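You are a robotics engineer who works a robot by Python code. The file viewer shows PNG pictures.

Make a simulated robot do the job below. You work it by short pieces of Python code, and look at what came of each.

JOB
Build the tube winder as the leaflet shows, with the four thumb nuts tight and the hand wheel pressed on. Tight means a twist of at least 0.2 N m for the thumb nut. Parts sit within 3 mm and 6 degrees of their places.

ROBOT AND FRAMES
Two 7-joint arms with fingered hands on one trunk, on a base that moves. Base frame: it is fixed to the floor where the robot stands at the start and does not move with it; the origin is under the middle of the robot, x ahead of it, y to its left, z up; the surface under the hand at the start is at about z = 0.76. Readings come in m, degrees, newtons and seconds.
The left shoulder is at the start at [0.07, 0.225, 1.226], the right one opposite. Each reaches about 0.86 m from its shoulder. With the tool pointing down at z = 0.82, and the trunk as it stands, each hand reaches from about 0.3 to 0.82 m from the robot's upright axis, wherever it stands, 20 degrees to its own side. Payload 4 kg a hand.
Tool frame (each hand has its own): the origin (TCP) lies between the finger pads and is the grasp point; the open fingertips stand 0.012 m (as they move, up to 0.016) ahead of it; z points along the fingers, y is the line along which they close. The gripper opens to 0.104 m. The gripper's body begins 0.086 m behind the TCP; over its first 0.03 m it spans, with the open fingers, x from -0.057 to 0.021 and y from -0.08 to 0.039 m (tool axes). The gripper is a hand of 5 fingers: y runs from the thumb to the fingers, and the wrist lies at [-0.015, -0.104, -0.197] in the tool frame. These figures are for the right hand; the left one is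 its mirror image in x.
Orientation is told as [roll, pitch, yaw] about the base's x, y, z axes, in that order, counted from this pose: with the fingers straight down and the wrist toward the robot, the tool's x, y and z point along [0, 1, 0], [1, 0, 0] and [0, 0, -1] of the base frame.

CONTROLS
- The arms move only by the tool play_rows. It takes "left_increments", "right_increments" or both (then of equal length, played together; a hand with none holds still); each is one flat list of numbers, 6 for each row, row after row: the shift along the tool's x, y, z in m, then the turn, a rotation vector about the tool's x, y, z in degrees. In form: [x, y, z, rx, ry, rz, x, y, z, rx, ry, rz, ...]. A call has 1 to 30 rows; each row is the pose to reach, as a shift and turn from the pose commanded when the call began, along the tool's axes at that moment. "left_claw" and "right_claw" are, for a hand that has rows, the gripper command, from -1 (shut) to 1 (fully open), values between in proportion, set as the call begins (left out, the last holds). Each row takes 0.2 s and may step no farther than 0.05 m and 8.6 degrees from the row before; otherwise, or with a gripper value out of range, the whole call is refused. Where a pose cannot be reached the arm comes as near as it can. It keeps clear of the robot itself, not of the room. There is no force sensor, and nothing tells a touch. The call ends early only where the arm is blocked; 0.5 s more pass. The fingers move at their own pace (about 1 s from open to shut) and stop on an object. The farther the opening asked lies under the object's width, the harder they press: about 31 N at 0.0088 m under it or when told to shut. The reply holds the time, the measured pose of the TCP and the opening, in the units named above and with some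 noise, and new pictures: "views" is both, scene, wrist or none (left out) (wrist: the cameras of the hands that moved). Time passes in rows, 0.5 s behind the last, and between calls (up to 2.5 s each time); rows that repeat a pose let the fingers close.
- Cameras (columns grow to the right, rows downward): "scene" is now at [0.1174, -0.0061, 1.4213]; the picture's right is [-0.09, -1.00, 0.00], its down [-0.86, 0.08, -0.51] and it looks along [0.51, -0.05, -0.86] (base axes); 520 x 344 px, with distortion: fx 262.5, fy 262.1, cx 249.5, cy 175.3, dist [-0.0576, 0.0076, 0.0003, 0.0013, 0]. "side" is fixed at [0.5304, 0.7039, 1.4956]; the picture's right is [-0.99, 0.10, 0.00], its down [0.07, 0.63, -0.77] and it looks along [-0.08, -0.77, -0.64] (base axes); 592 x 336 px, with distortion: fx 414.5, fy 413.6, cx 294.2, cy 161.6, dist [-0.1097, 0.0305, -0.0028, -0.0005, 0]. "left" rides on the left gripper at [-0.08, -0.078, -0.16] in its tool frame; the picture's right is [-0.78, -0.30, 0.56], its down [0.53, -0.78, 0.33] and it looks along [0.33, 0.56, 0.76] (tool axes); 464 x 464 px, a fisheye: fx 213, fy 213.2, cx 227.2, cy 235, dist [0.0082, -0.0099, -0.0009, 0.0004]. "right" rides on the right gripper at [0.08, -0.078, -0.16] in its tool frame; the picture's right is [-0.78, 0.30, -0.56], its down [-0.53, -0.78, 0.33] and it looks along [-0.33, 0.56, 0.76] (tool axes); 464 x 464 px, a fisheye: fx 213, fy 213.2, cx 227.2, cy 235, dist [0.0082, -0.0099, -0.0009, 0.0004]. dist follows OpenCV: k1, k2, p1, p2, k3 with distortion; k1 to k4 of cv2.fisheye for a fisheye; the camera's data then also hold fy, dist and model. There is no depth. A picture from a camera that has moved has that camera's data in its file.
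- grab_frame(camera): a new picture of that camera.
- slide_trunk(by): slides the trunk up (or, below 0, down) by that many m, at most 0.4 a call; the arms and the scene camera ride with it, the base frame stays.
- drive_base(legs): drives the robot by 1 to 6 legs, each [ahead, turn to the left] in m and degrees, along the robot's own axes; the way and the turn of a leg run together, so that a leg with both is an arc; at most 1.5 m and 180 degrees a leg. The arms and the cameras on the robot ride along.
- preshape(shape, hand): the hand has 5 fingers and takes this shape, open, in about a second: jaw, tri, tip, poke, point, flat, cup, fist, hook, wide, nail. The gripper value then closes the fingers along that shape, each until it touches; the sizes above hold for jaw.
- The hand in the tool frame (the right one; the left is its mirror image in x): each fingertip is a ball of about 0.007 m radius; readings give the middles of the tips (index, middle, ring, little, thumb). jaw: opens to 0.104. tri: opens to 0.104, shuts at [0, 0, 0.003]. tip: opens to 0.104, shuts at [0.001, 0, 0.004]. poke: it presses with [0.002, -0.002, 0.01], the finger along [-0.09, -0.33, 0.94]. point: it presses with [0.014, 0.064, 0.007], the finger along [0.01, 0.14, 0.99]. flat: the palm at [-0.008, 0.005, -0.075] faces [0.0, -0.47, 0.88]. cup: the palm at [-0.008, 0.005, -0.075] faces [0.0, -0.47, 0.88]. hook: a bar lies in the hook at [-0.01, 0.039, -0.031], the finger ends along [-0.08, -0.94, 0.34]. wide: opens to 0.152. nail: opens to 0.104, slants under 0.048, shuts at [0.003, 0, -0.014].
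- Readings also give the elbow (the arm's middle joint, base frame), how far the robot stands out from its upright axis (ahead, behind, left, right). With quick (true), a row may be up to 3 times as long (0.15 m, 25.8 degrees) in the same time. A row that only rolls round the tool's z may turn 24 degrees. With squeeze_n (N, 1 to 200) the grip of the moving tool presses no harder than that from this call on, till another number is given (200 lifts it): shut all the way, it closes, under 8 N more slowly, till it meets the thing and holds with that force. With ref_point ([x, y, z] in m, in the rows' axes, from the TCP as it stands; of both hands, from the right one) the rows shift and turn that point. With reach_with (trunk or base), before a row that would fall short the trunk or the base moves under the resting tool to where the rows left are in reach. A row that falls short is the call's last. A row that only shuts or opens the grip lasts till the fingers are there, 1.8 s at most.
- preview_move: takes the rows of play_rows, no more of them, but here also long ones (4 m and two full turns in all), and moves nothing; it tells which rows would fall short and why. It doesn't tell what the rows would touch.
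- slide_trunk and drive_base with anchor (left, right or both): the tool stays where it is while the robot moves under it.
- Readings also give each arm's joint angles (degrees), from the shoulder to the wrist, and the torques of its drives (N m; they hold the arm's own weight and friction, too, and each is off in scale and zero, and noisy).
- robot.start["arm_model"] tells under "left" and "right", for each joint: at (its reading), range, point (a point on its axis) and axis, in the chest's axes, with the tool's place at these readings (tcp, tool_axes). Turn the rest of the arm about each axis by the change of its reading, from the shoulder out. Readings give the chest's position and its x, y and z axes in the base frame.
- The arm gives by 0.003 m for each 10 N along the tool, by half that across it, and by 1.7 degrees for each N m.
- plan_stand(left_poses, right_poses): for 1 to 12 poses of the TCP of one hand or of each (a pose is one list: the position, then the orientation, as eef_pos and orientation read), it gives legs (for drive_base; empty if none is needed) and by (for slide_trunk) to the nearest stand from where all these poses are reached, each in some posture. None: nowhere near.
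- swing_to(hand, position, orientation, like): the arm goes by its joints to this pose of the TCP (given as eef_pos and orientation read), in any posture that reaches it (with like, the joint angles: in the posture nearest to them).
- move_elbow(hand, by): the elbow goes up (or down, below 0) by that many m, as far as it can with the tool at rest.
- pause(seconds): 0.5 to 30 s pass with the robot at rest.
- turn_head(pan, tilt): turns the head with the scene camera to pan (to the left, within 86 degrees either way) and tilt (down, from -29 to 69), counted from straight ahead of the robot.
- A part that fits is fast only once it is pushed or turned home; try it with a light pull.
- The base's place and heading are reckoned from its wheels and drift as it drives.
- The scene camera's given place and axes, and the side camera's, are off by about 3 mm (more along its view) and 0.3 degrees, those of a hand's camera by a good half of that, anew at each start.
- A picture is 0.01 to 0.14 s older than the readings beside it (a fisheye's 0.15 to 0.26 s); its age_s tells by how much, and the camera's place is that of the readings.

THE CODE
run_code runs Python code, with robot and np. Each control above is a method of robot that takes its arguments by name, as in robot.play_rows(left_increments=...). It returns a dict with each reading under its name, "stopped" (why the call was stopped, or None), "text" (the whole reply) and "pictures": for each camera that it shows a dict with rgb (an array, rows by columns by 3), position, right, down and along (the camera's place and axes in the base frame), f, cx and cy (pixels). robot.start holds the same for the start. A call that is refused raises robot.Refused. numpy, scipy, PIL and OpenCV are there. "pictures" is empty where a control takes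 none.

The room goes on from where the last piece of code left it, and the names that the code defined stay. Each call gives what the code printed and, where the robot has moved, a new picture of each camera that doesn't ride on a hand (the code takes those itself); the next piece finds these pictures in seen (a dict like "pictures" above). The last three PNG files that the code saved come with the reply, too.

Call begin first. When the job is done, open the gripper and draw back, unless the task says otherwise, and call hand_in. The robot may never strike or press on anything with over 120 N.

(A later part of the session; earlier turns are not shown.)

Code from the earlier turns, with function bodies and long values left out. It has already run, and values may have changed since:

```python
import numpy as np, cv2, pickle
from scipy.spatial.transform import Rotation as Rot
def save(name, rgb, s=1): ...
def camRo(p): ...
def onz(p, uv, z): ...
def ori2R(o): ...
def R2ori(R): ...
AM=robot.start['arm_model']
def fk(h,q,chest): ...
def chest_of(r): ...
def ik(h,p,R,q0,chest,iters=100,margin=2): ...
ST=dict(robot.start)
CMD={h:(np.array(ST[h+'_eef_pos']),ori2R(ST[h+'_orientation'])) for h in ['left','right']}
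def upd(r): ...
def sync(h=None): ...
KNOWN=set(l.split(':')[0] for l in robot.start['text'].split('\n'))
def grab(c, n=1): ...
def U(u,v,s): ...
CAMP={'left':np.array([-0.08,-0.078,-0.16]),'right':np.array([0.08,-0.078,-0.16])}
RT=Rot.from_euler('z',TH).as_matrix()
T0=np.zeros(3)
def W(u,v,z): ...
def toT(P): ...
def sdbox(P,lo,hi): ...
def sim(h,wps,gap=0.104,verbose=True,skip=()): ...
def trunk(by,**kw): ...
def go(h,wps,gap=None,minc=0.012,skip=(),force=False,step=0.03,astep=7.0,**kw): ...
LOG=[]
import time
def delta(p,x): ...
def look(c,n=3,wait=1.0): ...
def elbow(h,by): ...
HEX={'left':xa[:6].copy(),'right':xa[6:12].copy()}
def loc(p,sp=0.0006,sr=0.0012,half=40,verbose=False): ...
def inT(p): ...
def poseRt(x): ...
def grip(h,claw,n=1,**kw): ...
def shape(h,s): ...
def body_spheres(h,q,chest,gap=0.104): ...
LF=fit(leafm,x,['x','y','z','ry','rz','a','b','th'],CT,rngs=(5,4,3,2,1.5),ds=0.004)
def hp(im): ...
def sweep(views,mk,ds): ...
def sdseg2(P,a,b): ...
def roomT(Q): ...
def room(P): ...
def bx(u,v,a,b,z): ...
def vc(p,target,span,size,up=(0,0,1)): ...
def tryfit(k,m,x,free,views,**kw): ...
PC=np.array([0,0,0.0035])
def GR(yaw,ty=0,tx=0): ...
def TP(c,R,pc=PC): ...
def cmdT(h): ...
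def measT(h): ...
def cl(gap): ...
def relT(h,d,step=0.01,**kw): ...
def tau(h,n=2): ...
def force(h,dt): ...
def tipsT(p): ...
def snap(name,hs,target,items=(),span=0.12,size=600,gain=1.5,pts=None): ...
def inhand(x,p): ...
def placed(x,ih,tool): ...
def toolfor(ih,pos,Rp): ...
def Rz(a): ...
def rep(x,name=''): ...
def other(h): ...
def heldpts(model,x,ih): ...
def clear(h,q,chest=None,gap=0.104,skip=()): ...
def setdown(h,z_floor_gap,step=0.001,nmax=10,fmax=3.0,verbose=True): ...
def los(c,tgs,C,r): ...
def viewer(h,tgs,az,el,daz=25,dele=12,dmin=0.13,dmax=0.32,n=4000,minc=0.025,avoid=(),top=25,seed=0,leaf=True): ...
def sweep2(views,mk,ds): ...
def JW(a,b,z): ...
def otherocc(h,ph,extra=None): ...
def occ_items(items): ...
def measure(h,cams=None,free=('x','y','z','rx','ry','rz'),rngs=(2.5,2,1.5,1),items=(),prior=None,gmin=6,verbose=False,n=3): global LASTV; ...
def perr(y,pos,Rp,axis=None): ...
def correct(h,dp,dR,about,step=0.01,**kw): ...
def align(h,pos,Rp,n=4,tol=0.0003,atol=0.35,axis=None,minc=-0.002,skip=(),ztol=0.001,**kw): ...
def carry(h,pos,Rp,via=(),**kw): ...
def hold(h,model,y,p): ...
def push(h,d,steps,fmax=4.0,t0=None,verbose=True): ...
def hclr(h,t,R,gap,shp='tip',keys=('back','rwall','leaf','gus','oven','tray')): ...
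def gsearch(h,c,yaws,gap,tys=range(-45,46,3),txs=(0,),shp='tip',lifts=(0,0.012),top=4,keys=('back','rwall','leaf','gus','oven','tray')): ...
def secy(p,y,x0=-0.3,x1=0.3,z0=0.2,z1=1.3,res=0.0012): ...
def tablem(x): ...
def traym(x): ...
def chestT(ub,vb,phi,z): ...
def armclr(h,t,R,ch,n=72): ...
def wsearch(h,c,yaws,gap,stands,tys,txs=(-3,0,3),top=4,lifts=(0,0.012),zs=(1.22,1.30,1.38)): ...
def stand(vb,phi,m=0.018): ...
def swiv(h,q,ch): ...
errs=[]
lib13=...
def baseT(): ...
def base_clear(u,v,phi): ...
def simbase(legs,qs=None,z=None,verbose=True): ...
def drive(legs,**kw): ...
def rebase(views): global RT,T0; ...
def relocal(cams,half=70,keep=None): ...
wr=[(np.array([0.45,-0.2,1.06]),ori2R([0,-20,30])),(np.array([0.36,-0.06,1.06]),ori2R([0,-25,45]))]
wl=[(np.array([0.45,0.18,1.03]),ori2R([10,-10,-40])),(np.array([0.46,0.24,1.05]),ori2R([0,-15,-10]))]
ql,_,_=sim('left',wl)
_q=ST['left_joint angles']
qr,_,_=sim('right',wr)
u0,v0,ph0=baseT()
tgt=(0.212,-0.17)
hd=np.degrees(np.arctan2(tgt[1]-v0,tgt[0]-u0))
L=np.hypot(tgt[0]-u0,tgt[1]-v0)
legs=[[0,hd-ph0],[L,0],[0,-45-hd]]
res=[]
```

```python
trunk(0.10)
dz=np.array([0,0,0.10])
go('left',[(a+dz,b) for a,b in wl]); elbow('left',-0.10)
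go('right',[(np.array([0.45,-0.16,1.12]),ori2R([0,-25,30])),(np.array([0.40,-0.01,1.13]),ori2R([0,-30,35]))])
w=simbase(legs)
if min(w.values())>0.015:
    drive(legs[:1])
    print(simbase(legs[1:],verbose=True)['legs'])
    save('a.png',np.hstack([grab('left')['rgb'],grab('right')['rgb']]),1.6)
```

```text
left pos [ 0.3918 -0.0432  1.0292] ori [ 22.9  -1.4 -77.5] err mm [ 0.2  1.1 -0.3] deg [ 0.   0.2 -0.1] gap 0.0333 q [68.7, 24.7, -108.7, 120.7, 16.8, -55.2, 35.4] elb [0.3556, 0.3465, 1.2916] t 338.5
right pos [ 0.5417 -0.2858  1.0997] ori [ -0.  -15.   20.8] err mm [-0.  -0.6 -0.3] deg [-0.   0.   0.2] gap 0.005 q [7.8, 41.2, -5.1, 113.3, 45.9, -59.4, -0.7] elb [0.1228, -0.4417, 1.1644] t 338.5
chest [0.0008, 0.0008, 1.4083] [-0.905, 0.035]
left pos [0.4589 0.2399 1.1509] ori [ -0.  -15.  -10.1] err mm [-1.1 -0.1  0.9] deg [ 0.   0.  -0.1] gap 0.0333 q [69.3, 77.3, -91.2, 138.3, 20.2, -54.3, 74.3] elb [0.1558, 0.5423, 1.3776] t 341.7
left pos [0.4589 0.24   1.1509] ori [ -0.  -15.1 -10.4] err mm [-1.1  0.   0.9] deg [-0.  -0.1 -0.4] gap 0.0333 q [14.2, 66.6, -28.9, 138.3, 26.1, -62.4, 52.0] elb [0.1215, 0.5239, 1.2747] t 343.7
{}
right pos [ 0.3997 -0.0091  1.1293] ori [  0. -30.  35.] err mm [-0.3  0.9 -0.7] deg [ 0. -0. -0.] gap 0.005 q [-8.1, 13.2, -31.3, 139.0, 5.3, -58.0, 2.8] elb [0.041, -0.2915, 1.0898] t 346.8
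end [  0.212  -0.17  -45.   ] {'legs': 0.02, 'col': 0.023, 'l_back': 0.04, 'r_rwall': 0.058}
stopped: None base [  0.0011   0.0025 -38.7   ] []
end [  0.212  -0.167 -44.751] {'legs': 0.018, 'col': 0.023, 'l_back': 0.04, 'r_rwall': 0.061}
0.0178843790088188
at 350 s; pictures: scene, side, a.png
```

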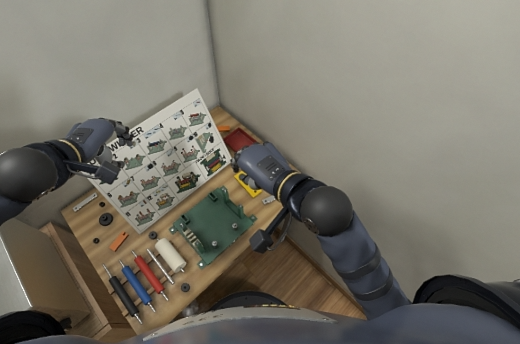

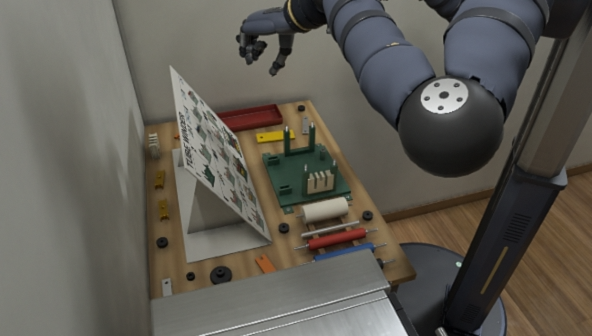

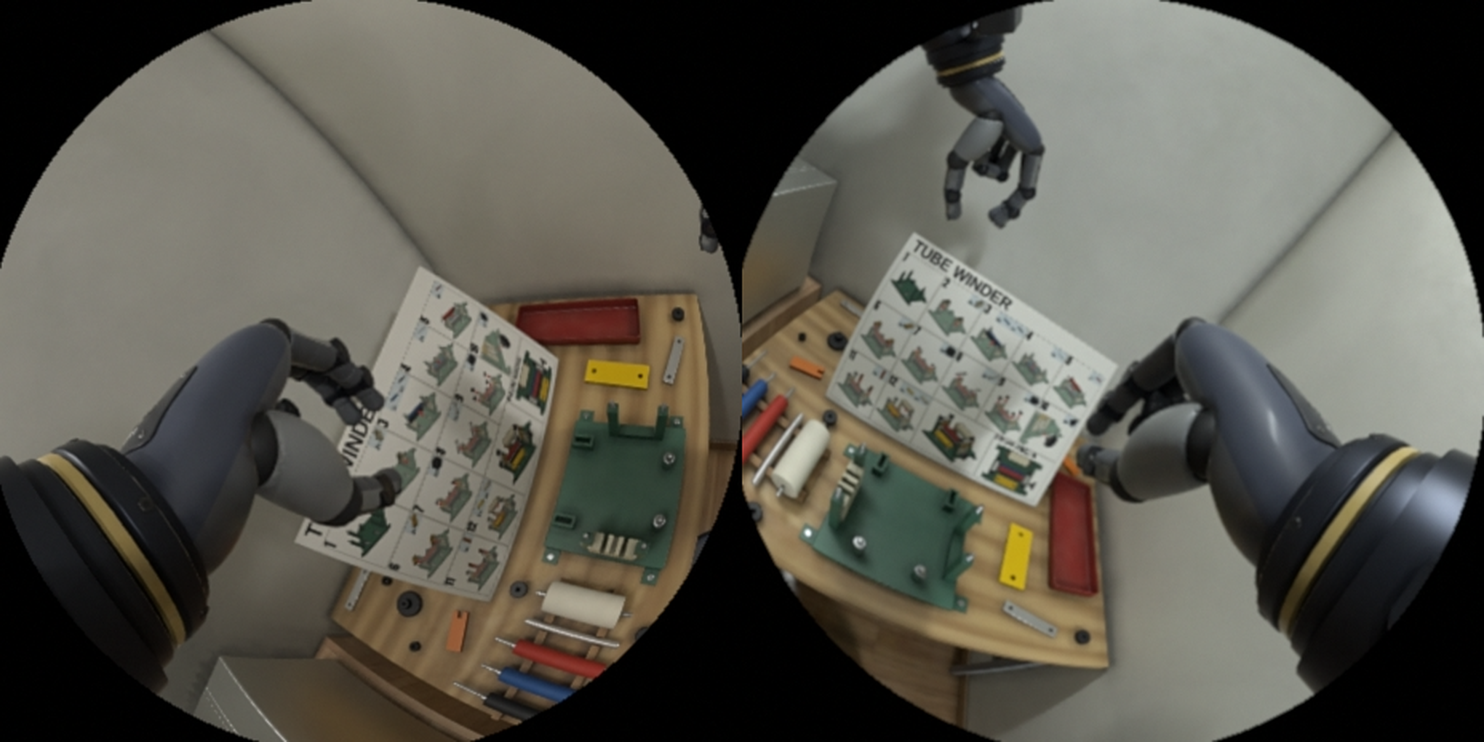

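```python
simbase([[-0.25,0]])
drive([[-0.25,0]])
pr=look('right'); s=grab('scene',2)
save('a.png',np.clip(255*(pr['rgb']/255*1.4)**0.65,0,255),2); save('b.png',np.clip(255*(s['rgb']/255*1.4)**0.65,0,255),2.5)
```

```text
end [ -0.194   0.159 -38.7  ] {'legs': 0.055}
stopped: None base [ -0.1971   0.1582 -38.4   ] []
at 354 s; pictures: scene, side, a.png, b.png
```

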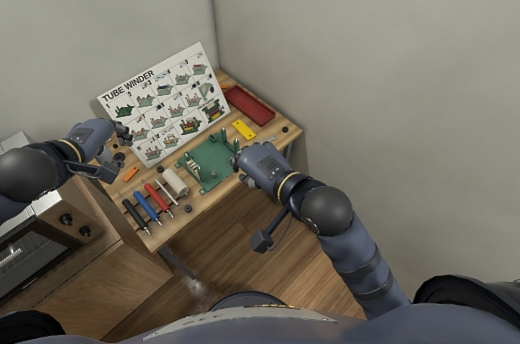

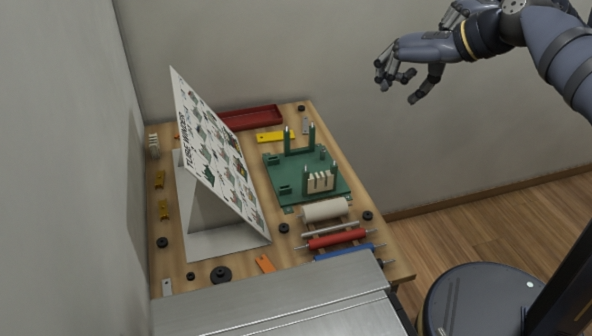

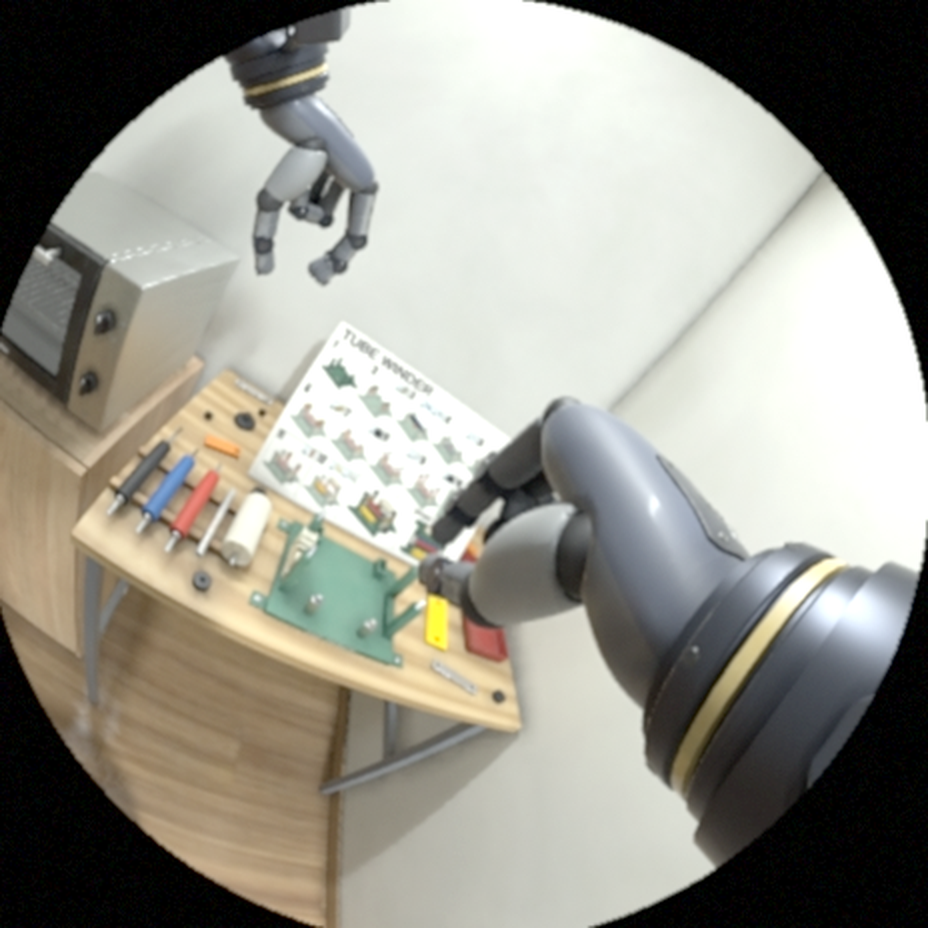

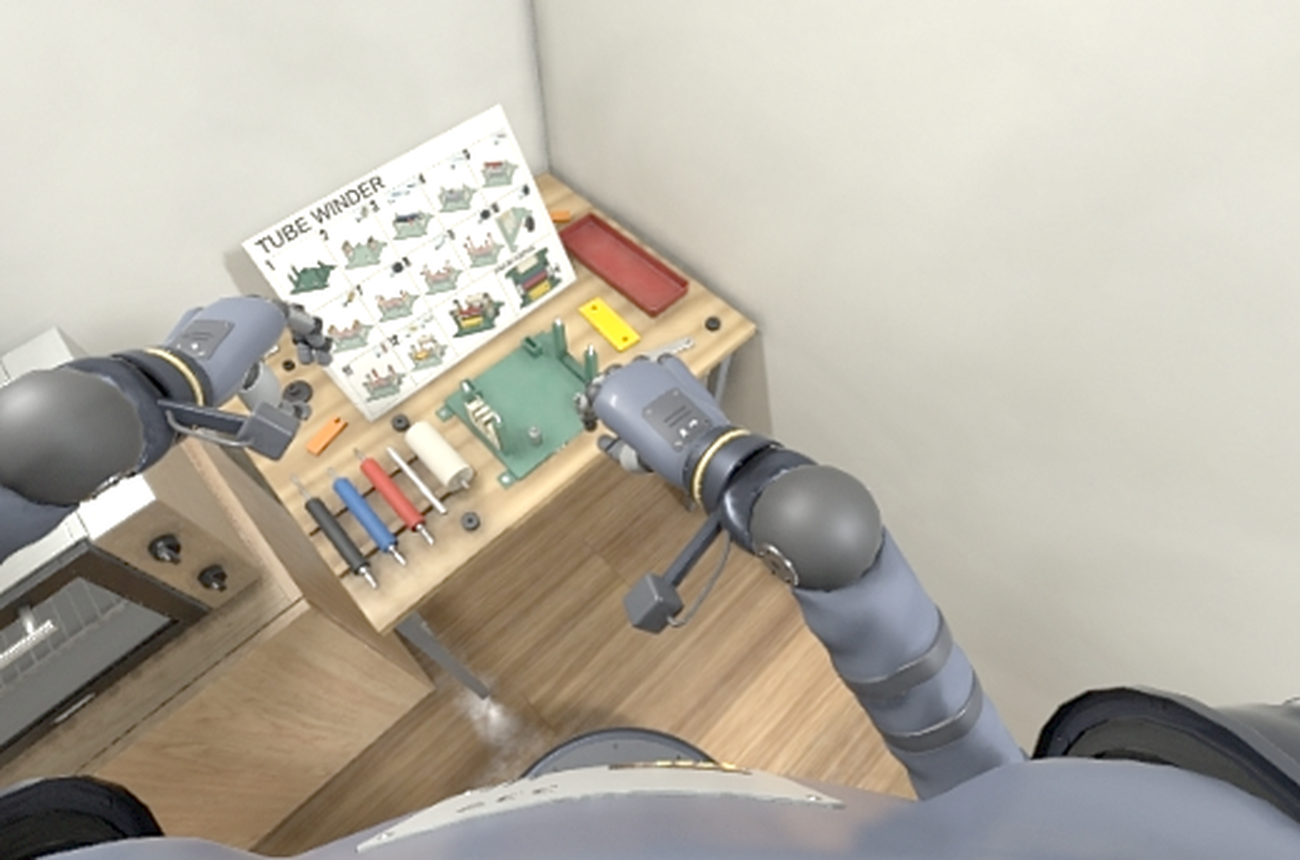

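```python
a=inT(dict(pr,RT=RT,T0=T0)); b=inT(dict(s,RT=RT,T0=T0)); print(onz(a,U(95,702,2),0),onz(b,U(487,697,2.5),0))
def legs_to(tu,tv,phi=None,back=False):
    u0,v0,ph0=baseT(); hd=np.degrees(np.arctan2(tv-v0,tu-u0)); L=np.hypot(tu-u0,tv-v0)
    if back: hd=(hd+360)%360-180; L=-L
    return [[0,hd-ph0],[L,0]]+([[0,phi-hd]] if phi is not None else [])
lg=legs_to(0.212,-0.185); lg[1][0]-=0.13; print(lg); w=simbase(lg)
if min(w.values())>0.015:
    drive(lg); REL=relocal(['left','right'])
    lg=legs_to(0.212,-0.185,-45); print(lg); simbase(lg)
```

```text
[0.2901 0.1373 0.    ] [0.2792 0.1521 0.    ]
[[0, np.float64(-1.6010407977537753)], [np.float64(0.40398838474520027), 0]]
end [  0.112  -0.101 -40.001] {'legs': 0.029}
stopped: stopped in leg 2: the robot was blocked (the scanner: something stands in the base's way); the commanded pose is now the measured one base [  0.0534  -0.0512 -40.5   ] ["stopped in leg 2: the robot was blocked (the scanner: something stands in the base's way); the commanded pose is now the measured one"]
loc left 98 med 0.04 d [ 0.02 -0.03  0.01] [0. 0. 0.] tool-cmd(T) mm [ 1.49  2.1  -1.26] [-0.17  0.18 -0.02]
loc right 147 med 0.056 d [0.05 0.01 0.06] [-0.    0.01 -0.  ] tool-cmd(T) mm [-0.65  0.68 -0.22] [-0.02 -0.12  0.05]
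frame: yaw [10.69 10.51] shift [[-0.6 -3.6 -0.2]
 [ 1.1 -0.9  1.5]] base [  0.0535  -0.0489 -40.5005]
[[0, np.float64(-0.15459197402242353)], [np.float64(0.20885993064790298), 0], [0, np.float64(-4.344902277146886)]]
end [  0.212  -0.185 -45.   ] {'legs': 0.027, 'col': 0.023, 'l_back': 0.043, 'r_rwall': 0.042}
at 363 s; pictures: scene, side
```

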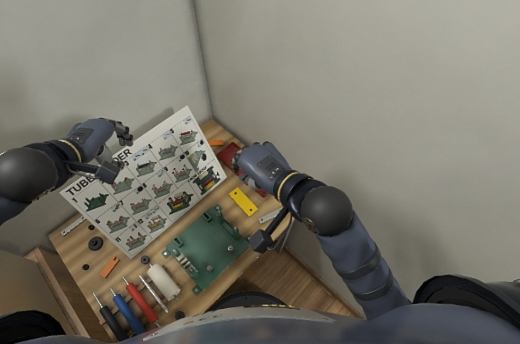

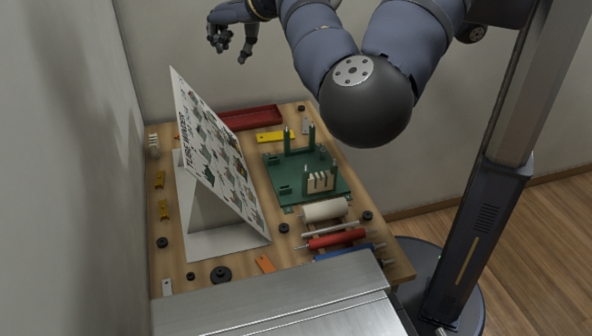

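```python
u0,v0,ph0=baseT()
lg=[[0,0-ph0],[-0.14,0],[0,-47],[0.20,0],[0,47]]; w=simbase(lg)
if min(w.values())>0.012:
    drive(lg); REL=relocal(['left','right'])
    lg=legs_to(0.212,-0.195); print(lg); simbase(lg)
```

```text
end [ 0.05  -0.195  0.   ] {'legs': 0.031, 'r_rwall': 0.023}
stopped: None base [ 0.0436 -0.1967  0.5995] []
loc left 74 med 0.038 d [0.02 0.05 0.03] [-0.  0. -0.] tool-cmd(T) mm [ 2.13  0.03 -2.6 ] [-0.1   0.07 -0.15]
loc right 141 med 0.055 d [-0.   -0.09  0.  ] [0.01 0.   0.01] tool-cmd(T) mm [ 1.36 -0.22 -0.4 ] [-0.02  0.16 -0.09]
frame: yaw [10.81 10.53] shift [[-1.5 -3.1  1.3]
 [-2.  -2.4 -0.5]] base [ 0.0454 -0.1967  0.53  ]
[[0, np.float64(0.05114234872585044)], [np.float64(0.16658239150658818), 0]]
end [ 0.212 -0.195  0.581] {'legs': 0.075, 'r_rwall': 0.028}
at 374 s; pictures: scene, side
```

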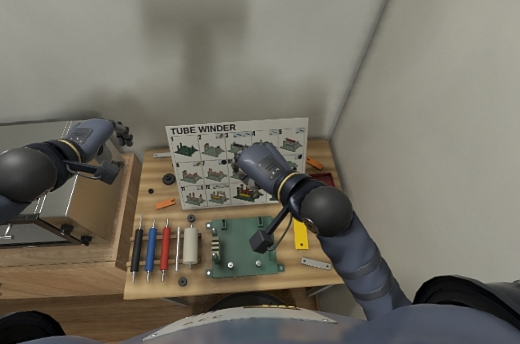

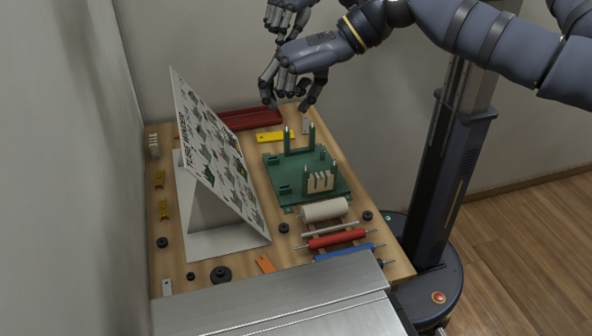

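```python
lg=legs_to(0.207,-0.182); w=simbase(lg)
if min(w.values())>0.012:
    drive(lg); REL=relocal(['left','right'])
    lg=[[0,-45-baseT()[2]]]; w=simbase(lg)
    if min(w.values())>0.012:
        drive(lg); REL=relocal(['left','right']); print(base_clear(*baseT()))
```

```text
end [ 0.207 -0.182  5.195] {'legs': 0.063, 'r_rwall': 0.032}
stopped: None base [ 0.2075 -0.1804  5.03  ] []
loc left 33 med 0.025 d [ 0.04  0.09 -0.08] [-0.02  0.   -0.  ] tool-cmd(T) mm [-1.41  0.88 -0.74] [-0.05  0.08  0.05]
loc right 123 med 0.054 d [ 0.01 -0.03 -0.01] [0. 0. 0.] tool-cmd(T) mm [-1.16  1.54 -1.98] [-0.07  0.15  0.15]
frame: yaw [10.67 10.53] shift [[-0.6 -3.4  1.7]
 [-0.3 -2.3  1.5]] base [ 0.2065 -0.1798  5.0977]
end [  0.206  -0.18  -45.   ] {'legs': 0.061, 'col': 0.029, 'l_back': 0.041, 'l_gus': 0.078, 'r_rwall': 0.041}
stopped: None base [  0.2032  -0.1754 -46.0023] []
loc left 40 med 0.052 d [-0.1  -0.01  0.  ] [ 0.   -0.02 -0.01] tool-cmd(T) mm [ 2.23  3.1  -1.64] [0.01 0.18 0.2 ]
loc right 83 med 0.041 d [0.01 0.05 0.01] [-0.  0. -0.] tool-cmd(T) mm [ 2.62  2.42 -0.34] [0.01 0.04 0.39]
frame: yaw [10.23 10.13] shift [[-1.  -1.   0.4]
 [ 0.9 -0.2 -1.1]] base [  0.2037  -0.1761 -45.5836]
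{'legs': np.float64(0.058466856880170295), 'cab': np.float64(0.14099574955998806), 'skirt': np.float64(0.10888133631625313), 'col': np.float64(0.030619267777519887)}
at 384 s; pictures: scene, side
```

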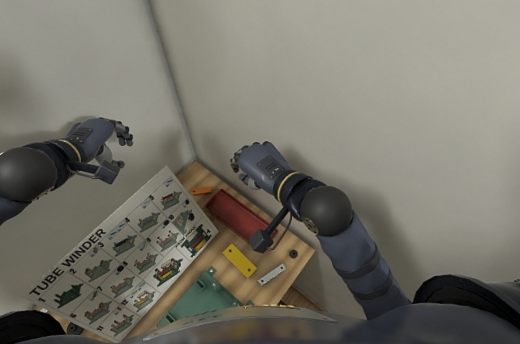

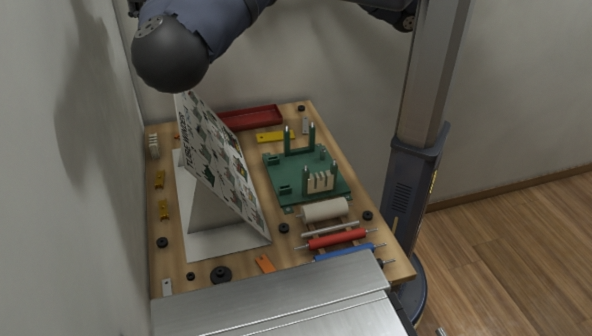

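```python
def poseT(h): t,R=cmdT(h); return np.round(t,3),np.round(R2ori(R),1)
print(poseT('left'),poseT('right'),clear('left',ST['left_joint angles'],gap=0.03),clear('right',ST['right_joint angles'],gap=0.01))
shape('left','tip'); grip('left',cl(0.01),3,quiet=True)
GV=[]
for pos,R in [((0.745,-0.30,1.07),GR(-110,-5)),((0.745,-0.20,1.06),GR(-120,0)),((0.74,-0.10,1.06),GR(-125,0))]:
    q,e,w=sim('left',[(W(*pos),RT@R)]); print(np.round(np.array(pos)+R@CAMP['left'],3))
```

```text
(array([ 0.696, -0.34 ,  1.151]), array([  0.1, -15.1, -55.9])) (array([ 0.478, -0.472,  1.13 ]), array([  0.1, -30. , -10.6])) {'back': 0.059, 'rwall': 0.19, 'table': 0.374, 'oven': 0.258, 'cab': 0.482, 'leaf': 0.11, 'gus': 0.075, 'jig': 0.375, 'rolls': 0.454, 'tray': 0.369, 'blockB': 0.34, 'arm': 0.178} {'back': 0.304, 'rwall': 0.045, 'table': 0.342, 'oven': 0.629, 'cab': 0.718, 'leaf': 0.222, 'gus': 0.255, 'jig': 0.307, 'rolls': 0.484, 'tray': 0.326, 'blockB': 0.414, 'arm': 0.178}
sim left q [ 32.  66. -42.  99.  98. -62. -47.] emax 0.0001 {'back': -0.045, 'leaf': 0.051, 'gus': 0.075} elbow [0.6654 0.1915 1.2938]
[ 0.71  -0.204  1.236]
sim left q [ 13.  83. -35. 104. 115. -54. -74.] emax 0.0001 {'back': -0.044, 'leaf': 0.038, 'gus': 0.081} elbow [0.6321 0.2524 1.3636]
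[ 0.715 -0.092  1.22 ]
sim left q [-45. 132. -31. 103.  30.  46.  21.] emax 0.0002 {'back': -0.046, 'leaf': 0.033, 'gus': 0.085} elbow [0.6995 0.1137 1.5498]
[0.719 0.01  1.22 ]
at 387 s; pictures: scene, side
```

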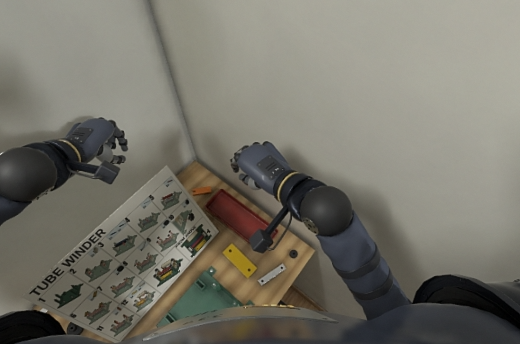

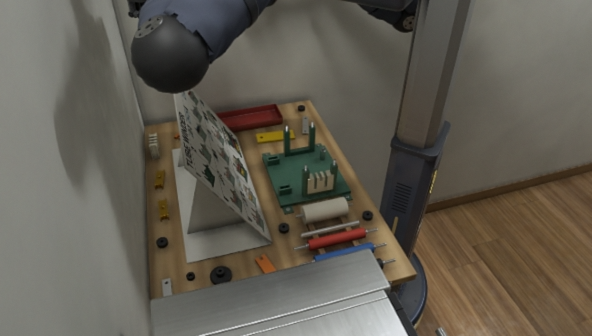

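```python
lib14 = r'''
def chT(z=None):
    p,R=chest_of(ST); p=toT(p); 
    if z is not None: p=np.array([p[0],p[1],z])
    return p,RT.T@R
def selfd(h,C,r,ch):
    "clearance to the chest and the column"
    Q=(C-ch[0])@ch[1]; z0=ch[0][2]
    return np.minimum(sdbox(Q,[-0.15,-0.10,-0.16],[0.12,0.10,0.10])-0.04,sdbox(Q,[-0.15,-0.08,-z0],[-0.055,0.08,0]))-r
def dists(h,q,ch,gap,keys=None,held=None,thick=False,oth=None):
    C,r=body_spheres(h,q,ch,gap); n=len(C)
    if held is not None:
        p,R,_,_=fk(h,q,ch); C=np.vstack([C,held@R.T+p]); r=np.r_[r,np.zeros(len(held))]
    d=roomT(C)
    if thick:
        Rl,tl=poseRt(LF); Lq=(C-tl)@Rl; d['leaf']=sdbox(Lq,[0,-0.21,-0.004],[0.300,0.21,0.06])
    out={k:v-r for k,v in d.items() if keys is None or k in keys}
    s=selfd(h,C,r,ch); s[n-6:n-2]=1; out['self']=s
    if oth is not None: out['arm']=(np.linalg.norm(C[:,None]-oth[0][None],axis=2)-oth[1][None]).min(1)-r
    return out
def mind(d,lim=0.04): return {k:round(float(v.min())*1000) for k,v in d.items() if v.min()<lim}
def nullv(h,q,ch):
    p,R,pts,ax=fk(h,q,ch); J=np.vstack([np.cross(ax,p-pts).T,0.25*ax.T]); return np.linalg.svd(J)[2][-1]
def postures(h,t,R,ch,gap,keys=None,n=14,seed=0,held=None,oth=None):
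    lo,hi=np.array(AM[h]['range']).T; rs=np.random.RandomState(seed); sols=[]
    for i in range(n):
        q0=np.array(ST[h+'_joint angles']) if i==0 else lo+(hi-lo)*(0.2+0.6*rs.rand(7))
        q,e=ik(h,t,R,q0,ch,margin=4)
        if e>5e-4 or any(np.abs(q-s[1]).max()<12 for s in sols): continue
        for sg in (1,-1):
            qq=q.copy(); nv=nullv(h,qq,ch)*sg
            for k in range(70):
                sols.append((min(v.min() for v in dists(h,qq,ch,gap,keys,held,oth=oth).values()),qq.copy(),dists(h,qq,ch,gap,keys,held,oth=oth)))
                n2=nullv(h,qq,ch); nv=n2*np.sign(n2@nv); q2,e=ik(h,t,R,qq+nv*5,ch,margin=4)
                if e>5e-4 or np.abs(q2-qq).max()<1: break
                qq=q2
    return sols
def optpath(h,Q0,ch,gap,fixed,keys=None,held=None,margin=0.02,wn=1.0,ws=0.06,wc=120,extra=None,thick=False,oth=None,nfev=40):
    "Q0: N x 7 start guess; fixed: indices that stay"
    Q0=np.array(Q0,float); N=len(Q0); free=[i for i in range(N) if i not in [f%N for f in fixed]]; lo,hi=np.array(AM[h]['range']).T
    def rc(q,i):
        d=np.min(list(dists(h,q,ch,gap,keys,held,thick,oth).values()),0); v=np.maximum(margin-d,0)/margin
        r=np.r_[wc*margin*v**2,np.maximum(q-hi+8,0)*0.1,np.maximum(lo+8-q,0)*0.1]
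        return r if extra is None else np.r_[r,extra(q,i,N)]
    Q=Q0.copy(); lam=1e-3
    def total(Q,NV):
        D=np.diff(Q,axis=0); return sum((rc(Q[i],i)**2).sum() for i in free)+ws**2*(D**2).sum()+wn**2*(((D*NV).sum(1))**2).sum()
    for it in range(nfev):
        NV=np.array([nullv(h,(Q[i]+Q[i+1])/2,ch) for i in range(N-1)]); A=np.zeros((N*7,N*7)); g=np.zeros(N*7)
        for i in free:
            r=rc(Q[i],i); J=np.array([(rc(Q[i]+0.05*e,i)-r)/0.05 for e in np.eye(7)]).T; s=slice(7*i,7*i+7); A[s,s]+=J.T@J; g[s]+=J.T@r
        for i in range(N-1):
            M=ws**2*np.eye(7)+wn**2*np.outer(NV[i],NV[i]); d=Q[i+1]-Q[i]; a=slice(7*i,7*i+7); b=slice(7*i+7,7*i+14)
            A[a,a]+=M; A[b,b]+=M; A[a,b]-=M; A[b,a]-=M; g[a]-=M@d; g[b]+=M@d
        idx=np.concatenate([np.arange(7*i,7*i+7) for i in free]); c0=total(Q,NV); ok=False
        for k in range(8):
            st=np.linalg.solve(A[np.ix_(idx,idx)]+lam*np.eye(len(idx)),-g[idx]); st*=min(1,10/np.abs(st).max()); Qn=Q.copy().ravel(); Qn[idx]+=st; Qn=Qn.reshape(N,7)
            c1=total(Qn,NV)
            if c1<c0: Q=Qn; lam=max(lam/3,1e-5); ok=True; break
            lam*=5
        if not ok or (c0-c1)<1e-4*c0: break
    return Q
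def checkpath(h,Q,ch,gap,keys=None,held=None,sub=3,oth=None,verbose=True):
    w={}
    for i in range(len(Q)-1):
        for s in np.arange(sub+(i==len(Q)-2))/sub:
            for k,v in dists(h,Q[i]*(1-s)+Q[i+1]*s,ch,gap,keys,held,oth=oth).items():
                if v.min()<w.get(k,(9,))[0]: w[k]=(v.min(),i)
    if verbose: print('path clearance mm',{k:(round(v[0]*1000),v[1]) for k,v in w.items() if v[0]<0.04})
    return min(v[0] for v in w.values())
def swing(h,q):
    p,R,_,_=fk(h,q,chest_of(ST)); r=upd(robot.swing_to(hand=h,position=[float(a) for a in p],orientation=[float(a) for a in R2ori(R)],like=[float(a) for a in q]))
    CMD[h]=(p,R)
    if r['stopped']: print('STOPPED',r['stopped']); sync(h)
    print('swing off by',np.round(np.array(ST[h+'_joint angles'])-q,1),'t',ST['time']); return r
def othS(h,ch):
    o=other(h); return body_spheres(o,ST[o+'_joint angles'],ch,ST[o+'_finger_gap'])
'''
open('lib14.py','w').write(lib14); exec(lib14)
K2=('back','rwall','leaf','gus','oven')
for z in (1.30,1.36,1.41):
  for nm,c,R,gap in [('pad2',(0.763,-0.286,0.7685),GR(-107,22,-3),0.074),('pad1',(0.759,-0.169,0.7685),GR(-110,21,-3),0.074),('nut3',(0.769,-0.059,0.7685),GR(-115,28,-3),0.036)]:
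    t0=time.time(); s=postures('left',np.array(c)-R@PC,R,chT(z),gap,K2,n=6); 
    s.sort(key=lambda a:-(a[0]+0.2*min(np.min([v[-14:].min() for v in a[2].values()]),0.03)))
    print(z,nm,len(s),np.round(s[0][1]),mind(s[0][2]),'arm',{k:round(v[-14:].min()*1000) for k,v in s[0][2].items() if v[-14:].min()<0.04},np.round(fk('left',s[0][1],chT(z))[2][3],3),round(time.time()-t0,1))
```

```text
1.3 pad2 191 [  76.   55. -143.   90.  -77.  -20.  128.] {'back': 12, 'leaf': 14, 'gus': 15} arm {'back': 15, 'leaf': 14} [ 0.735 -0.025  1.235] 0.5
1.3 pad1 159 [  72.   70. -143.   91.   66.   23.  -28.] {'back': 16, 'leaf': 14, 'gus': 16} arm {'back': 26, 'leaf': 14} [0.713 0.062 1.247] 0.4
1.3 nut3 166 [   5.   82.  -73.   83. -149.  -33.  164.] {'back': 14, 'gus': 14} arm {'back': 38} [0.654 0.148 1.236] 0.5
1.36 pad2 166 [  66.   46. -143.   77.   97.   27.  -41.] {'back': 12, 'leaf': 11, 'gus': 15} arm {'back': 25, 'leaf': 11} [ 0.726 -0.061  1.249] 0.5
1.36 pad1 86 [  61.   59. -143.   78.   74.   32.  -30.] {'back': 16, 'leaf': 15, 'gus': 16} arm {'back': 25, 'leaf': 15} [0.717 0.016 1.26 ] 0.3
1.36 nut3 114 [   2.   71.  -69.   69. -157.  -35.  168.] {'back': 14, 'gus': 14} arm {'back': 39} [0.641 0.134 1.235] 0.4
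1.41 pad2 148 [  58.   39. -143.   63.   93.   31.  -32.] {'back': 12, 'leaf': 7, 'gus': 15} arm {'back': 32, 'leaf': 7} [ 0.706 -0.086  1.255] 0.5
1.41 pad1 80 [  53.   50. -143.   65.   77.   39.  -26.] {'back': 16, 'leaf': 13, 'gus': 16} arm {'back': 28, 'leaf': 13} [ 0.706 -0.018  1.263] 0.3
1.41 nut3 84 [-18.  42.  -3.  54. -55.  49.  24.] {'back': 14, 'gus': 14} arm {} [0.531 0.123 1.169] 0.3
at 387 s; pictures: none, as the robot has not moved
```

```python
lo,hi=np.array(AM['left']['range']).T
def bestpost(h,t,R,ch,gap,keys,jm=15,n=8,verbose=True,oth=None,pref=None):
    s=[a for a in postures(h,t,R,ch,gap,keys,n=n,oth=oth) if min((a[1]-lo).min(),(hi-a[1]).min())>jm]
    if not s: print('none'); return None
    s.sort(key=lambda a:-(a[0]+0.3*min(np.min([v[-14:].min() for v in a[2].values()]),0.03)-(0 if pref is None else 2e-5*np.abs(a[1]-pref).sum())))
    if verbose: print(np.round(s[0][1]),mind(s[0][2]),'arm',{k:round(v[-14:].min()*1000) for k,v in s[0][2].items() if v[-14:].min()<0.04},np.round(fk(h,s[0][1],ch)[2][3],3))
    return s[0][1]
for du in (0,0.012):
  for z in (1.15,1.20,1.25,1.30):
    for nm,c,R,gap in [('pad2',(0.763,-0.286,0.7685),GR(-107,22,-3),0.074),('pad1',(0.759,-0.169,0.7685),GR(-110,21,-3),0.074)]:
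        ch=chT(z); ch=(ch[0]+[du,0,0],ch[1]); print(du,z,nm,end=' '); bestpost('left',np.array(c)-R@PC,R,ch,gap,K2)
```

```text
0 1.15 pad2 [  93.   77. -132.  113.   53.  -10.   -9.] {'back': 12, 'leaf': -3, 'gus': 15} arm {'back': 33, 'leaf': -3} [0.705 0.087 1.141]
0 1.15 pad1 [-50. 129. -25. 114.  84.  37. -30.] {'back': 16, 'leaf': 15, 'gus': 16} arm {'back': 24, 'leaf': 15} [ 0.718 -0.006  1.263]
0 1.2 pad2 [  84.   71. -131.  107.   -3.   -6.   47.] {'back': 12, 'leaf': 4, 'gus': 15} arm {'back': 29, 'leaf': 4} [0.717 0.06  1.174]
0 1.2 pad1 [-51.  93.  -1. 108.   4.  10.  28.] {'back': 16, 'leaf': -4, 'gus': 16} arm {'back': 36, 'leaf': -4} [0.669 0.14  1.196]
0 1.25 pad2 [  76.   65. -131.   99.  -60.   -9.  104.] {'back': 12, 'leaf': 8, 'gus': 16} arm {'back': 25, 'leaf': 8} [0.725 0.031 1.2  ]
0 1.25 pad1 [  72.   81. -131.  100.   37.   13.   -5.] {'back': 16, 'leaf': 2, 'gus': 16} arm {'back': 32, 'leaf': 2} [0.686 0.115 1.218]
0 1.3 pad2 [  69.   58. -132.   90.  102.   15.  -56.] {'back': 12, 'leaf': 10, 'gus': 15} arm {'back': 23, 'leaf': 10} [ 0.728 -0.     1.222]
0 1.3 pad1 [  63.   73. -130.   91.   56.   19.  -22.] {'back': 16, 'leaf': 10, 'gus': 16} arm {'back': 29, 'leaf': 10} [0.702 0.08  1.238]
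0.012 1.15 pad2 [  91.   78. -130.  115.   45.  -11.   -1.] {'back': 12, 'leaf': 1, 'gus': 15} arm {'back': 29, 'leaf': 1} [0.715 0.091 1.138]
0.012 1.15 pad1 [-49. 127. -25. 116.  85.  36. -33.] {'back': 16, 'leaf': 18, 'gus': 16} arm {'back': 21, 'leaf': 18} [0.728 0.004 1.262]
0.012 1.2 pad2 [  84.   72. -132.  109.   -7.   -8.   50.] {'back': 12, 'leaf': 7, 'gus': 16} arm {'back': 22, 'leaf': 7} [0.728 0.061 1.174]
0.012 1.2 pad1 [-50.  98.  -7. 110.  45.  11. -11.] {'back': 16, 'leaf': 5, 'gus': 16} arm {'back': 31, 'leaf': 5} [0.694 0.123 1.214]
0.012 1.25 pad2 [  75.   66. -131.  101.  -51.  -10.   95.] {'back': 12, 'leaf': 11, 'gus': 15} arm {'back': 14, 'leaf': 11} [0.736 0.033 1.199]
0.012 1.25 pad1 [  71.   82. -131.  102.   44.   12.  -13.] {'back': 16, 'leaf': 6, 'gus': 16} arm {'back': 30, 'leaf': 6} [0.696 0.117 1.218]
0.012 1.3 pad2 [  68.   59. -130.   92.  -71.  -15.  116.] {'back': 12, 'leaf': 13, 'gus': 15} arm {'back': 12, 'leaf': 13} [0.738 0.004 1.219]
0.012 1.3 pad1 [  62.   74. -129.   93.   61.   19.  -28.] {'back': 16, 'leaf': 13, 'gus': 16} arm {'back': 26, 'leaf': 13} [0.712 0.084 1.238]
at 387 s; pictures: none, as the robot has not moved
```

```python
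w=simbase([[0.016,0]])
drive([[0.016,0]]); trunk(-0.08); REL=relocal(['left','right']); print(base_clear(*baseT()))
BALL=np.array([0.015,-0.104,-0.197])
def plan_exit(h,c,R,gap,ch,keys,q=None,Rthin=None,N=26,held=None,margin=0.02,ztop=1.075,pref=None,uthin=0.748,nfev=60):
    t=np.array(c)-R@PC
    if q is None: q=bestpost(h,t,R,ch,gap,keys,pref=pref)
    Q=[q]; qq,_=ik(h,t+[0,0,0.011],R,q,ch,margin=1); Q.append(qq)
    Rthin=GR(-150,12,-25) if Rthin is None else Rthin
    b0=t+[0,0,0.011]+R@BALL; rv=Rot.from_matrix(R.T@Rthin).as_rotvec(); bz=ztop+0.215
    for k in range(1,N-1):
        s=k/(N-2); f=min(1,s/0.35); Rk=R@Rot.from_rotvec(rv*f).as_matrix(); b=b0+np.array([(uthin-b0[0])*f,0,(bz-b0[2])*max(s-0.1*f,0)/0.9])
        qq,e=ik(h,b-Rk@BALL,Rk,qq,ch,margin=3); Q.append(qq)
    def extra(q,i,N):
        if i<N-1: return np.zeros(1)
        C,r=body_spheres(h,q,ch,gap); return np.array([300*max(ztop-0.01-(C[:,2]-r).min(),0)])
    Q=optpath(h,Q,ch,gap,[0,1],keys,held,margin,extra=extra,thick=True,nfev=nfev)
    checkpath(h,Q,ch,gap,keys,held)
    return Q
def describe(h,Q,ch,gap,keys,step=2):
    for i in list(range(0,len(Q),step)):
        p,R,pts,_=fk(h,Q[i],ch); print(i,np.round(Q[i]),np.round(p,3),np.round(R2ori(R)),'ball',np.round(pts[5],3),mind(dists(h,Q[i],ch,gap,keys),0.022))
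t0=time.time(); ch=chT(); print(ch[0])
Q2=plan_exit('left',(0.763,-0.286,0.7685),GR(-107,22,-3),0.074,ch,K2+('table',),pref=np.array([60,55,-130,85,100,20,-50])); print(time.time()-t0)
describe('left',Q2,ch,0.074,K2)
```

```text
end [  0.215  -0.188 -45.584] {'legs': 0.067, 'col': 0.019, 'l_back': 0.049, 'r_rwall': 0.037}
stopped: None base [  0.2211  -0.1937 -45.4836] []
left pos [ 0.7595 -0.2217  1.0704] ori [  0.1 -15.2 -45.8] err mm [ 0.4 -2.  -0.1] deg [0. 0. 0.] gap 0.0097 q [14.2, 66.7, -29.2, 138.2, 25.8, -62.2, 52.2] elb [0.648, 0.2056, 1.1985] t 390.5
right pos [ 0.5678 -0.3885  1.0503] ori [  0.1 -30.1  -0.3] err mm [-0.5  1.1  1. ] deg [0. 0. 0.] gap 0.005 q [-7.9, 13.1, -31.2, 138.9, 5.5, -58.1, 2.8] elb [0.1145, -0.4112, 1.0089] t 390.5
chest [0.2462, -0.1502, 1.3312] [-0.826, 0.114]
loc left 45 med 0.037 d [-0.03  0.02 -0.  ] [-0.   -0.01 -0.  ] tool-cmd(T) mm [-0.56 -1.72 -0.5 ] [ 0.02  0.15 -0.12]
loc right 75 med 0.039 d [-0.01  0.01  0.  ] [-0. -0. -0.] tool-cmd(T) mm [-1.47  1.46  1.08] [ 0.    0.15 -0.15]
frame: yaw [10.27 10.16] shift [[-0.6 -2.1  0.7]
 [ 0.8 -1.6  1.2]] base [  0.2211  -0.1925 -45.512 ]
{'legs': np.float64(0.07028313268940557), 'cab': np.float64(0.15181256949888755), 'skirt': np.float64(0.092488742647797), 'col': np.float64(0.013375562634961091)}
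[ 0.2161 -0.1898  1.3312]
[  63.   56. -131.   86.   99.   19.  -53.] {'back': 12, 'table': -1, 'leaf': 14, 'gus': 15} arm {'back': 16, 'leaf': 14} [ 0.734 -0.019  1.232]
path clearance mm {'back': (6, 8), 'rwall': (13, 9), 'table': (-1, 0), 'leaf': (-4, 8), 'gus': (-12, 7)}
9.29662561416626
0 [  63.   56. -131.   86.   99.   19.  -53.] [ 0.762 -0.285  0.772] [  22.   -3. -107.] ball [ 0.738 -0.159  0.954] {'back': 12, 'leaf': 14, 'gus': 15}
2 [  65.   58. -132.   88.   90.   21.  -48.] [ 0.76  -0.297  0.793] [  25.   -6. -111.] ball [ 0.74  -0.157  0.966] {'back': 15, 'leaf': 15, 'gus': 17}
4 [  65.   60. -134.   88.   79.   27.  -41.] [ 0.759 -0.279  0.797] [  27.   -9. -114.] ball [ 0.743 -0.128  0.961] {'back': 17, 'leaf': 18, 'gus': 20}
6 [  66.   60. -136.   86.   68.   38.  -40.] [ 0.756 -0.297  0.823] [  36.  -15. -124.] ball [ 0.751 -0.12   0.96 ] {'back': 14, 'gus': 15}
8 [  73.   36. -141.   77.   53.   34.  -32.] [ 0.685 -0.447  0.824] [  41.   -9. -153.] ball [ 0.745 -0.283  0.964] {'back': 12, 'leaf': 15, 'gus': 16}
10 [ 108.   30. -143.  104.   46.   31.  -15.] [ 0.557 -0.538  1.073] [  48.  -13. -175.] ball [ 0.68  -0.39   1.187] {'back': 16, 'rwall': 17}
12 [ 118.   37. -140.  114.   51.   22.  -13.] [ 0.568 -0.531  1.144] [  49.  -13. -168.] ball [ 0.669 -0.367  1.257] {'back': 17, 'rwall': 17}
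14 [ 124.   49. -139.  117.   54.   16.  -13.] [ 0.641 -0.52   1.203] [  54.  -15. -156.] ball [ 0.701 -0.327  1.3  ] {'back': 16, 'rwall': 21}
16 [ 123.   60. -139.  118.   57.   13.  -14.] [ 0.695 -0.484  1.201] [  52.  -21. -144.] ball [ 0.727 -0.28   1.288] {'back': 16}
18 [ 122.   64. -139.  119.   58.   11.  -14.] [ 0.707 -0.467  1.187] [  50.  -22. -140.] ball [ 0.731 -0.263  1.276] {'back': 18}
20 [ 121.   65. -139.  120.   58.   11.  -15.] [ 0.71  -0.461  1.181] [  49.  -23. -138.] ball [ 0.731 -0.258  1.271] {'back': 19}
22 [ 121.   66. -139.  120.   58.   10.  -15.] [ 0.711 -0.458  1.177] [  48.  -23. -138.] ball [ 0.731 -0.255  1.268] {'back': 20}
24 [ 121.   66. -139.  120.   58.   10.  -15.] [ 0.711 -0.457  1.174] [  48.  -22. -137.] ball [ 0.73  -0.254  1.267] {'back': 20}
at 392 s; pictures: scene, side
```

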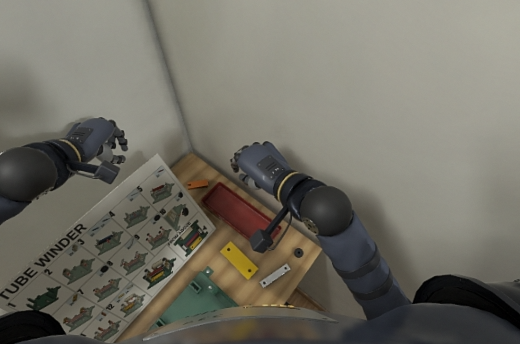

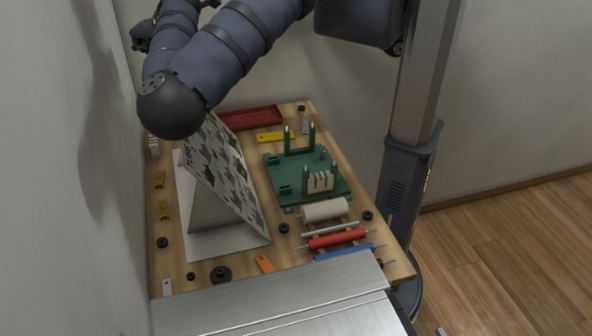

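```python
def plan_exit(h,c,R,gap,ch,keys,q=None,Rthin=None,N=36,held=None,margin=0.02,ztop=1.06,pref=None,uthin=0.748,nfev=60,ws=0.12,dv=0.0,twist=0.3):
    t=np.array(c)-R@PC; sg=1 if h=='left' else -1; BL=BALL*[sg,1,1]
    if q is None: q=bestpost(h,t,R,ch,gap,keys,pref=pref)
    Q=[q]; qq,_=ik(h,t+[0,0,0.011],R,q,ch,margin=1); Q.append(qq)
    Rthin=GR(-150,12,-25) if Rthin is None else Rthin
    b0=t+[0,0,0.011]+R@BL; rv=Rot.from_matrix(R.T@Rthin).as_rotvec(); bz=ztop+0.22; Z=[0,b0[2]]; V=[0,b0[1]]
    for k in range(1,N-1):
        s=k/(N-2); f=min(1,s/twist); Rk=R@Rot.from_rotvec(rv*f).as_matrix(); b=b0+np.array([(uthin-b0[0])*f,dv*s,(bz-b0[2])*(0.5*s+0.5*s*s)])
        qq,e=ik(h,b-Rk@BL,Rk,qq,ch,margin=3); Q.append(qq); Z.append(b[2]); V.append(b[1])
    def extra(q,i,N):
        p,Rr,pts,_=fk(h,q,ch); b=pts[5]
        return np.array([150*(b[2]-Z[i]),8*(b[1]-V[i]),60*max(p[2]-(b[2]-0.15),0)])
    Q=optpath(h,Q,ch,gap,[0,1],keys,held,margin,ws=ws,extra=extra,thick=True,nfev=nfev)
    checkpath(h,Q,ch,gap,keys,held)
    return Q
t0=time.time()
Q2=plan_exit('left',(0.763,-0.286,0.7685),GR(-107,22,-3),0.074,ch,K2+('table',),q=Q2[0]); print(time.time()-t0)
describe('left',Q2,ch,0.074,K2)
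```

```text
path clearance mm {'back': (-39, 10), 'rwall': (17, 12), 'table': (-1, 0), 'leaf': (-16, 11), 'gus': (-10, 11)}
13.971387147903442
0 [  63.   56. -131.   86.   99.   19.  -53.] [ 0.762 -0.285  0.772] [  22.   -3. -107.] ball [ 0.738 -0.159  0.954] {'back': 12, 'leaf': 14, 'gus': 15}
2 [  66.   59. -132.   89.   92.   19.  -51.] [ 0.761 -0.29   0.793] [  25.   -5. -111.] ball [ 0.739 -0.154  0.97 ] {'back': 15, 'leaf': 15, 'gus': 17}
4 [  69.   61. -135.   91.   80.   24.  -44.] [ 0.759 -0.288  0.816] [  28.   -8. -115.] ball [ 0.743 -0.137  0.98 ] {'back': 15, 'leaf': 17, 'gus': 21}
6 [  73.   63. -138.   93.   71.   28.  -38.] [ 0.752 -0.29   0.838] [  29.  -12. -119.] ball [ 0.747 -0.127  0.992] {'back': 14, 'leaf': 15, 'gus': 20}
8 [  77.   65. -143.   94.   63.   32.  -29.] [ 0.745 -0.283  0.856] [  28.  -15. -121.] ball [ 0.752 -0.115  1.003] {'back': 12, 'leaf': 11, 'gus': 10}
10 [  82.   65. -156.   92.   46.   50.   -8.] [ 0.697 -0.24   0.869] [  17.  -26. -124.] ball [ 0.762 -0.066  0.995] {'back': 4, 'leaf': 1, 'gus': 6}
12 [  84.   16. -151.   64.   34.   58.   19.] [ 0.603 -0.515  0.896] [  18.  -24. -165.] ball [ 0.759 -0.424  1.028] {'back': 7, 'rwall': 18, 'leaf': 9}
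14 [  79.   62. -133.   98.   47.   22.  -25.] [ 0.731 -0.361  0.902] [  37.  -12. -136.] ball [ 0.755 -0.189  1.043] {'back': 8, 'leaf': 11, 'gus': 12}
16 [  83.   64. -128.  103.   35.   46.  -33.] [ 0.669 -0.423  1.046] [  69.  -21. -167.] ball [ 0.754 -0.22   1.089] {'back': 8, 'leaf': 4}
18 [  89.   72. -134.  107.   21.   49.  -28.] [ 0.657 -0.364  1.048] [  69.  -17. -172.] ball [ 0.756 -0.171  1.1  ] {'back': 10, 'leaf': 8}
20 [  94.   75. -137.  110.   13.   46.  -22.] [ 0.653 -0.348  1.048] [  66.  -13. -174.] ball [ 0.756 -0.162  1.117] {'back': 10, 'leaf': 10}
22 [  99.   76. -140.  112.    6.   42.  -15.] [ 0.651 -0.344  1.047] [  62.  -10. -173.] ball [ 0.753 -0.164  1.134] {'back': 13, 'leaf': 10}
24 [ 103.   76. -141.  116.   -3.   37.  -12.] [ 0.644 -0.346  1.049] [  62.   -2. -177.] ball [ 0.743 -0.174  1.152] {'leaf': 15}
26 [ 107.   71. -143.  119.  -15.   33.  -14.] [ 0.621 -0.36   1.049] [ 63.  12. 172.] ball [ 0.725 -0.204  1.171] {}
28 [ 112.   66. -145.  119.  -22.   35.  -14.] [ 0.616 -0.367  1.053] [ 62.  21. 162.] ball [ 0.725 -0.228  1.19 ] {'back': 15}
30 [ 116.   64. -145.  119.  -28.   38.  -16.] [ 0.617 -0.373  1.07 ] [ 62.  29. 154.] ball [ 0.728 -0.242  1.214] {'back': 14}
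32 [ 119.   63. -144.  120.  -31.   40.  -17.] [ 0.605 -0.378  1.094] [ 62.  34. 147.] ball [ 0.721 -0.254  1.24 ] {'back': 15}
34 [ 123.   62. -143.  122.  -33.   42.  -18.] [ 0.599 -0.386  1.119] [ 62.  39. 142.] ball [ 0.715 -0.263  1.266] {'back': 17}
at 392 s; pictures: none, as the robot has not moved
```

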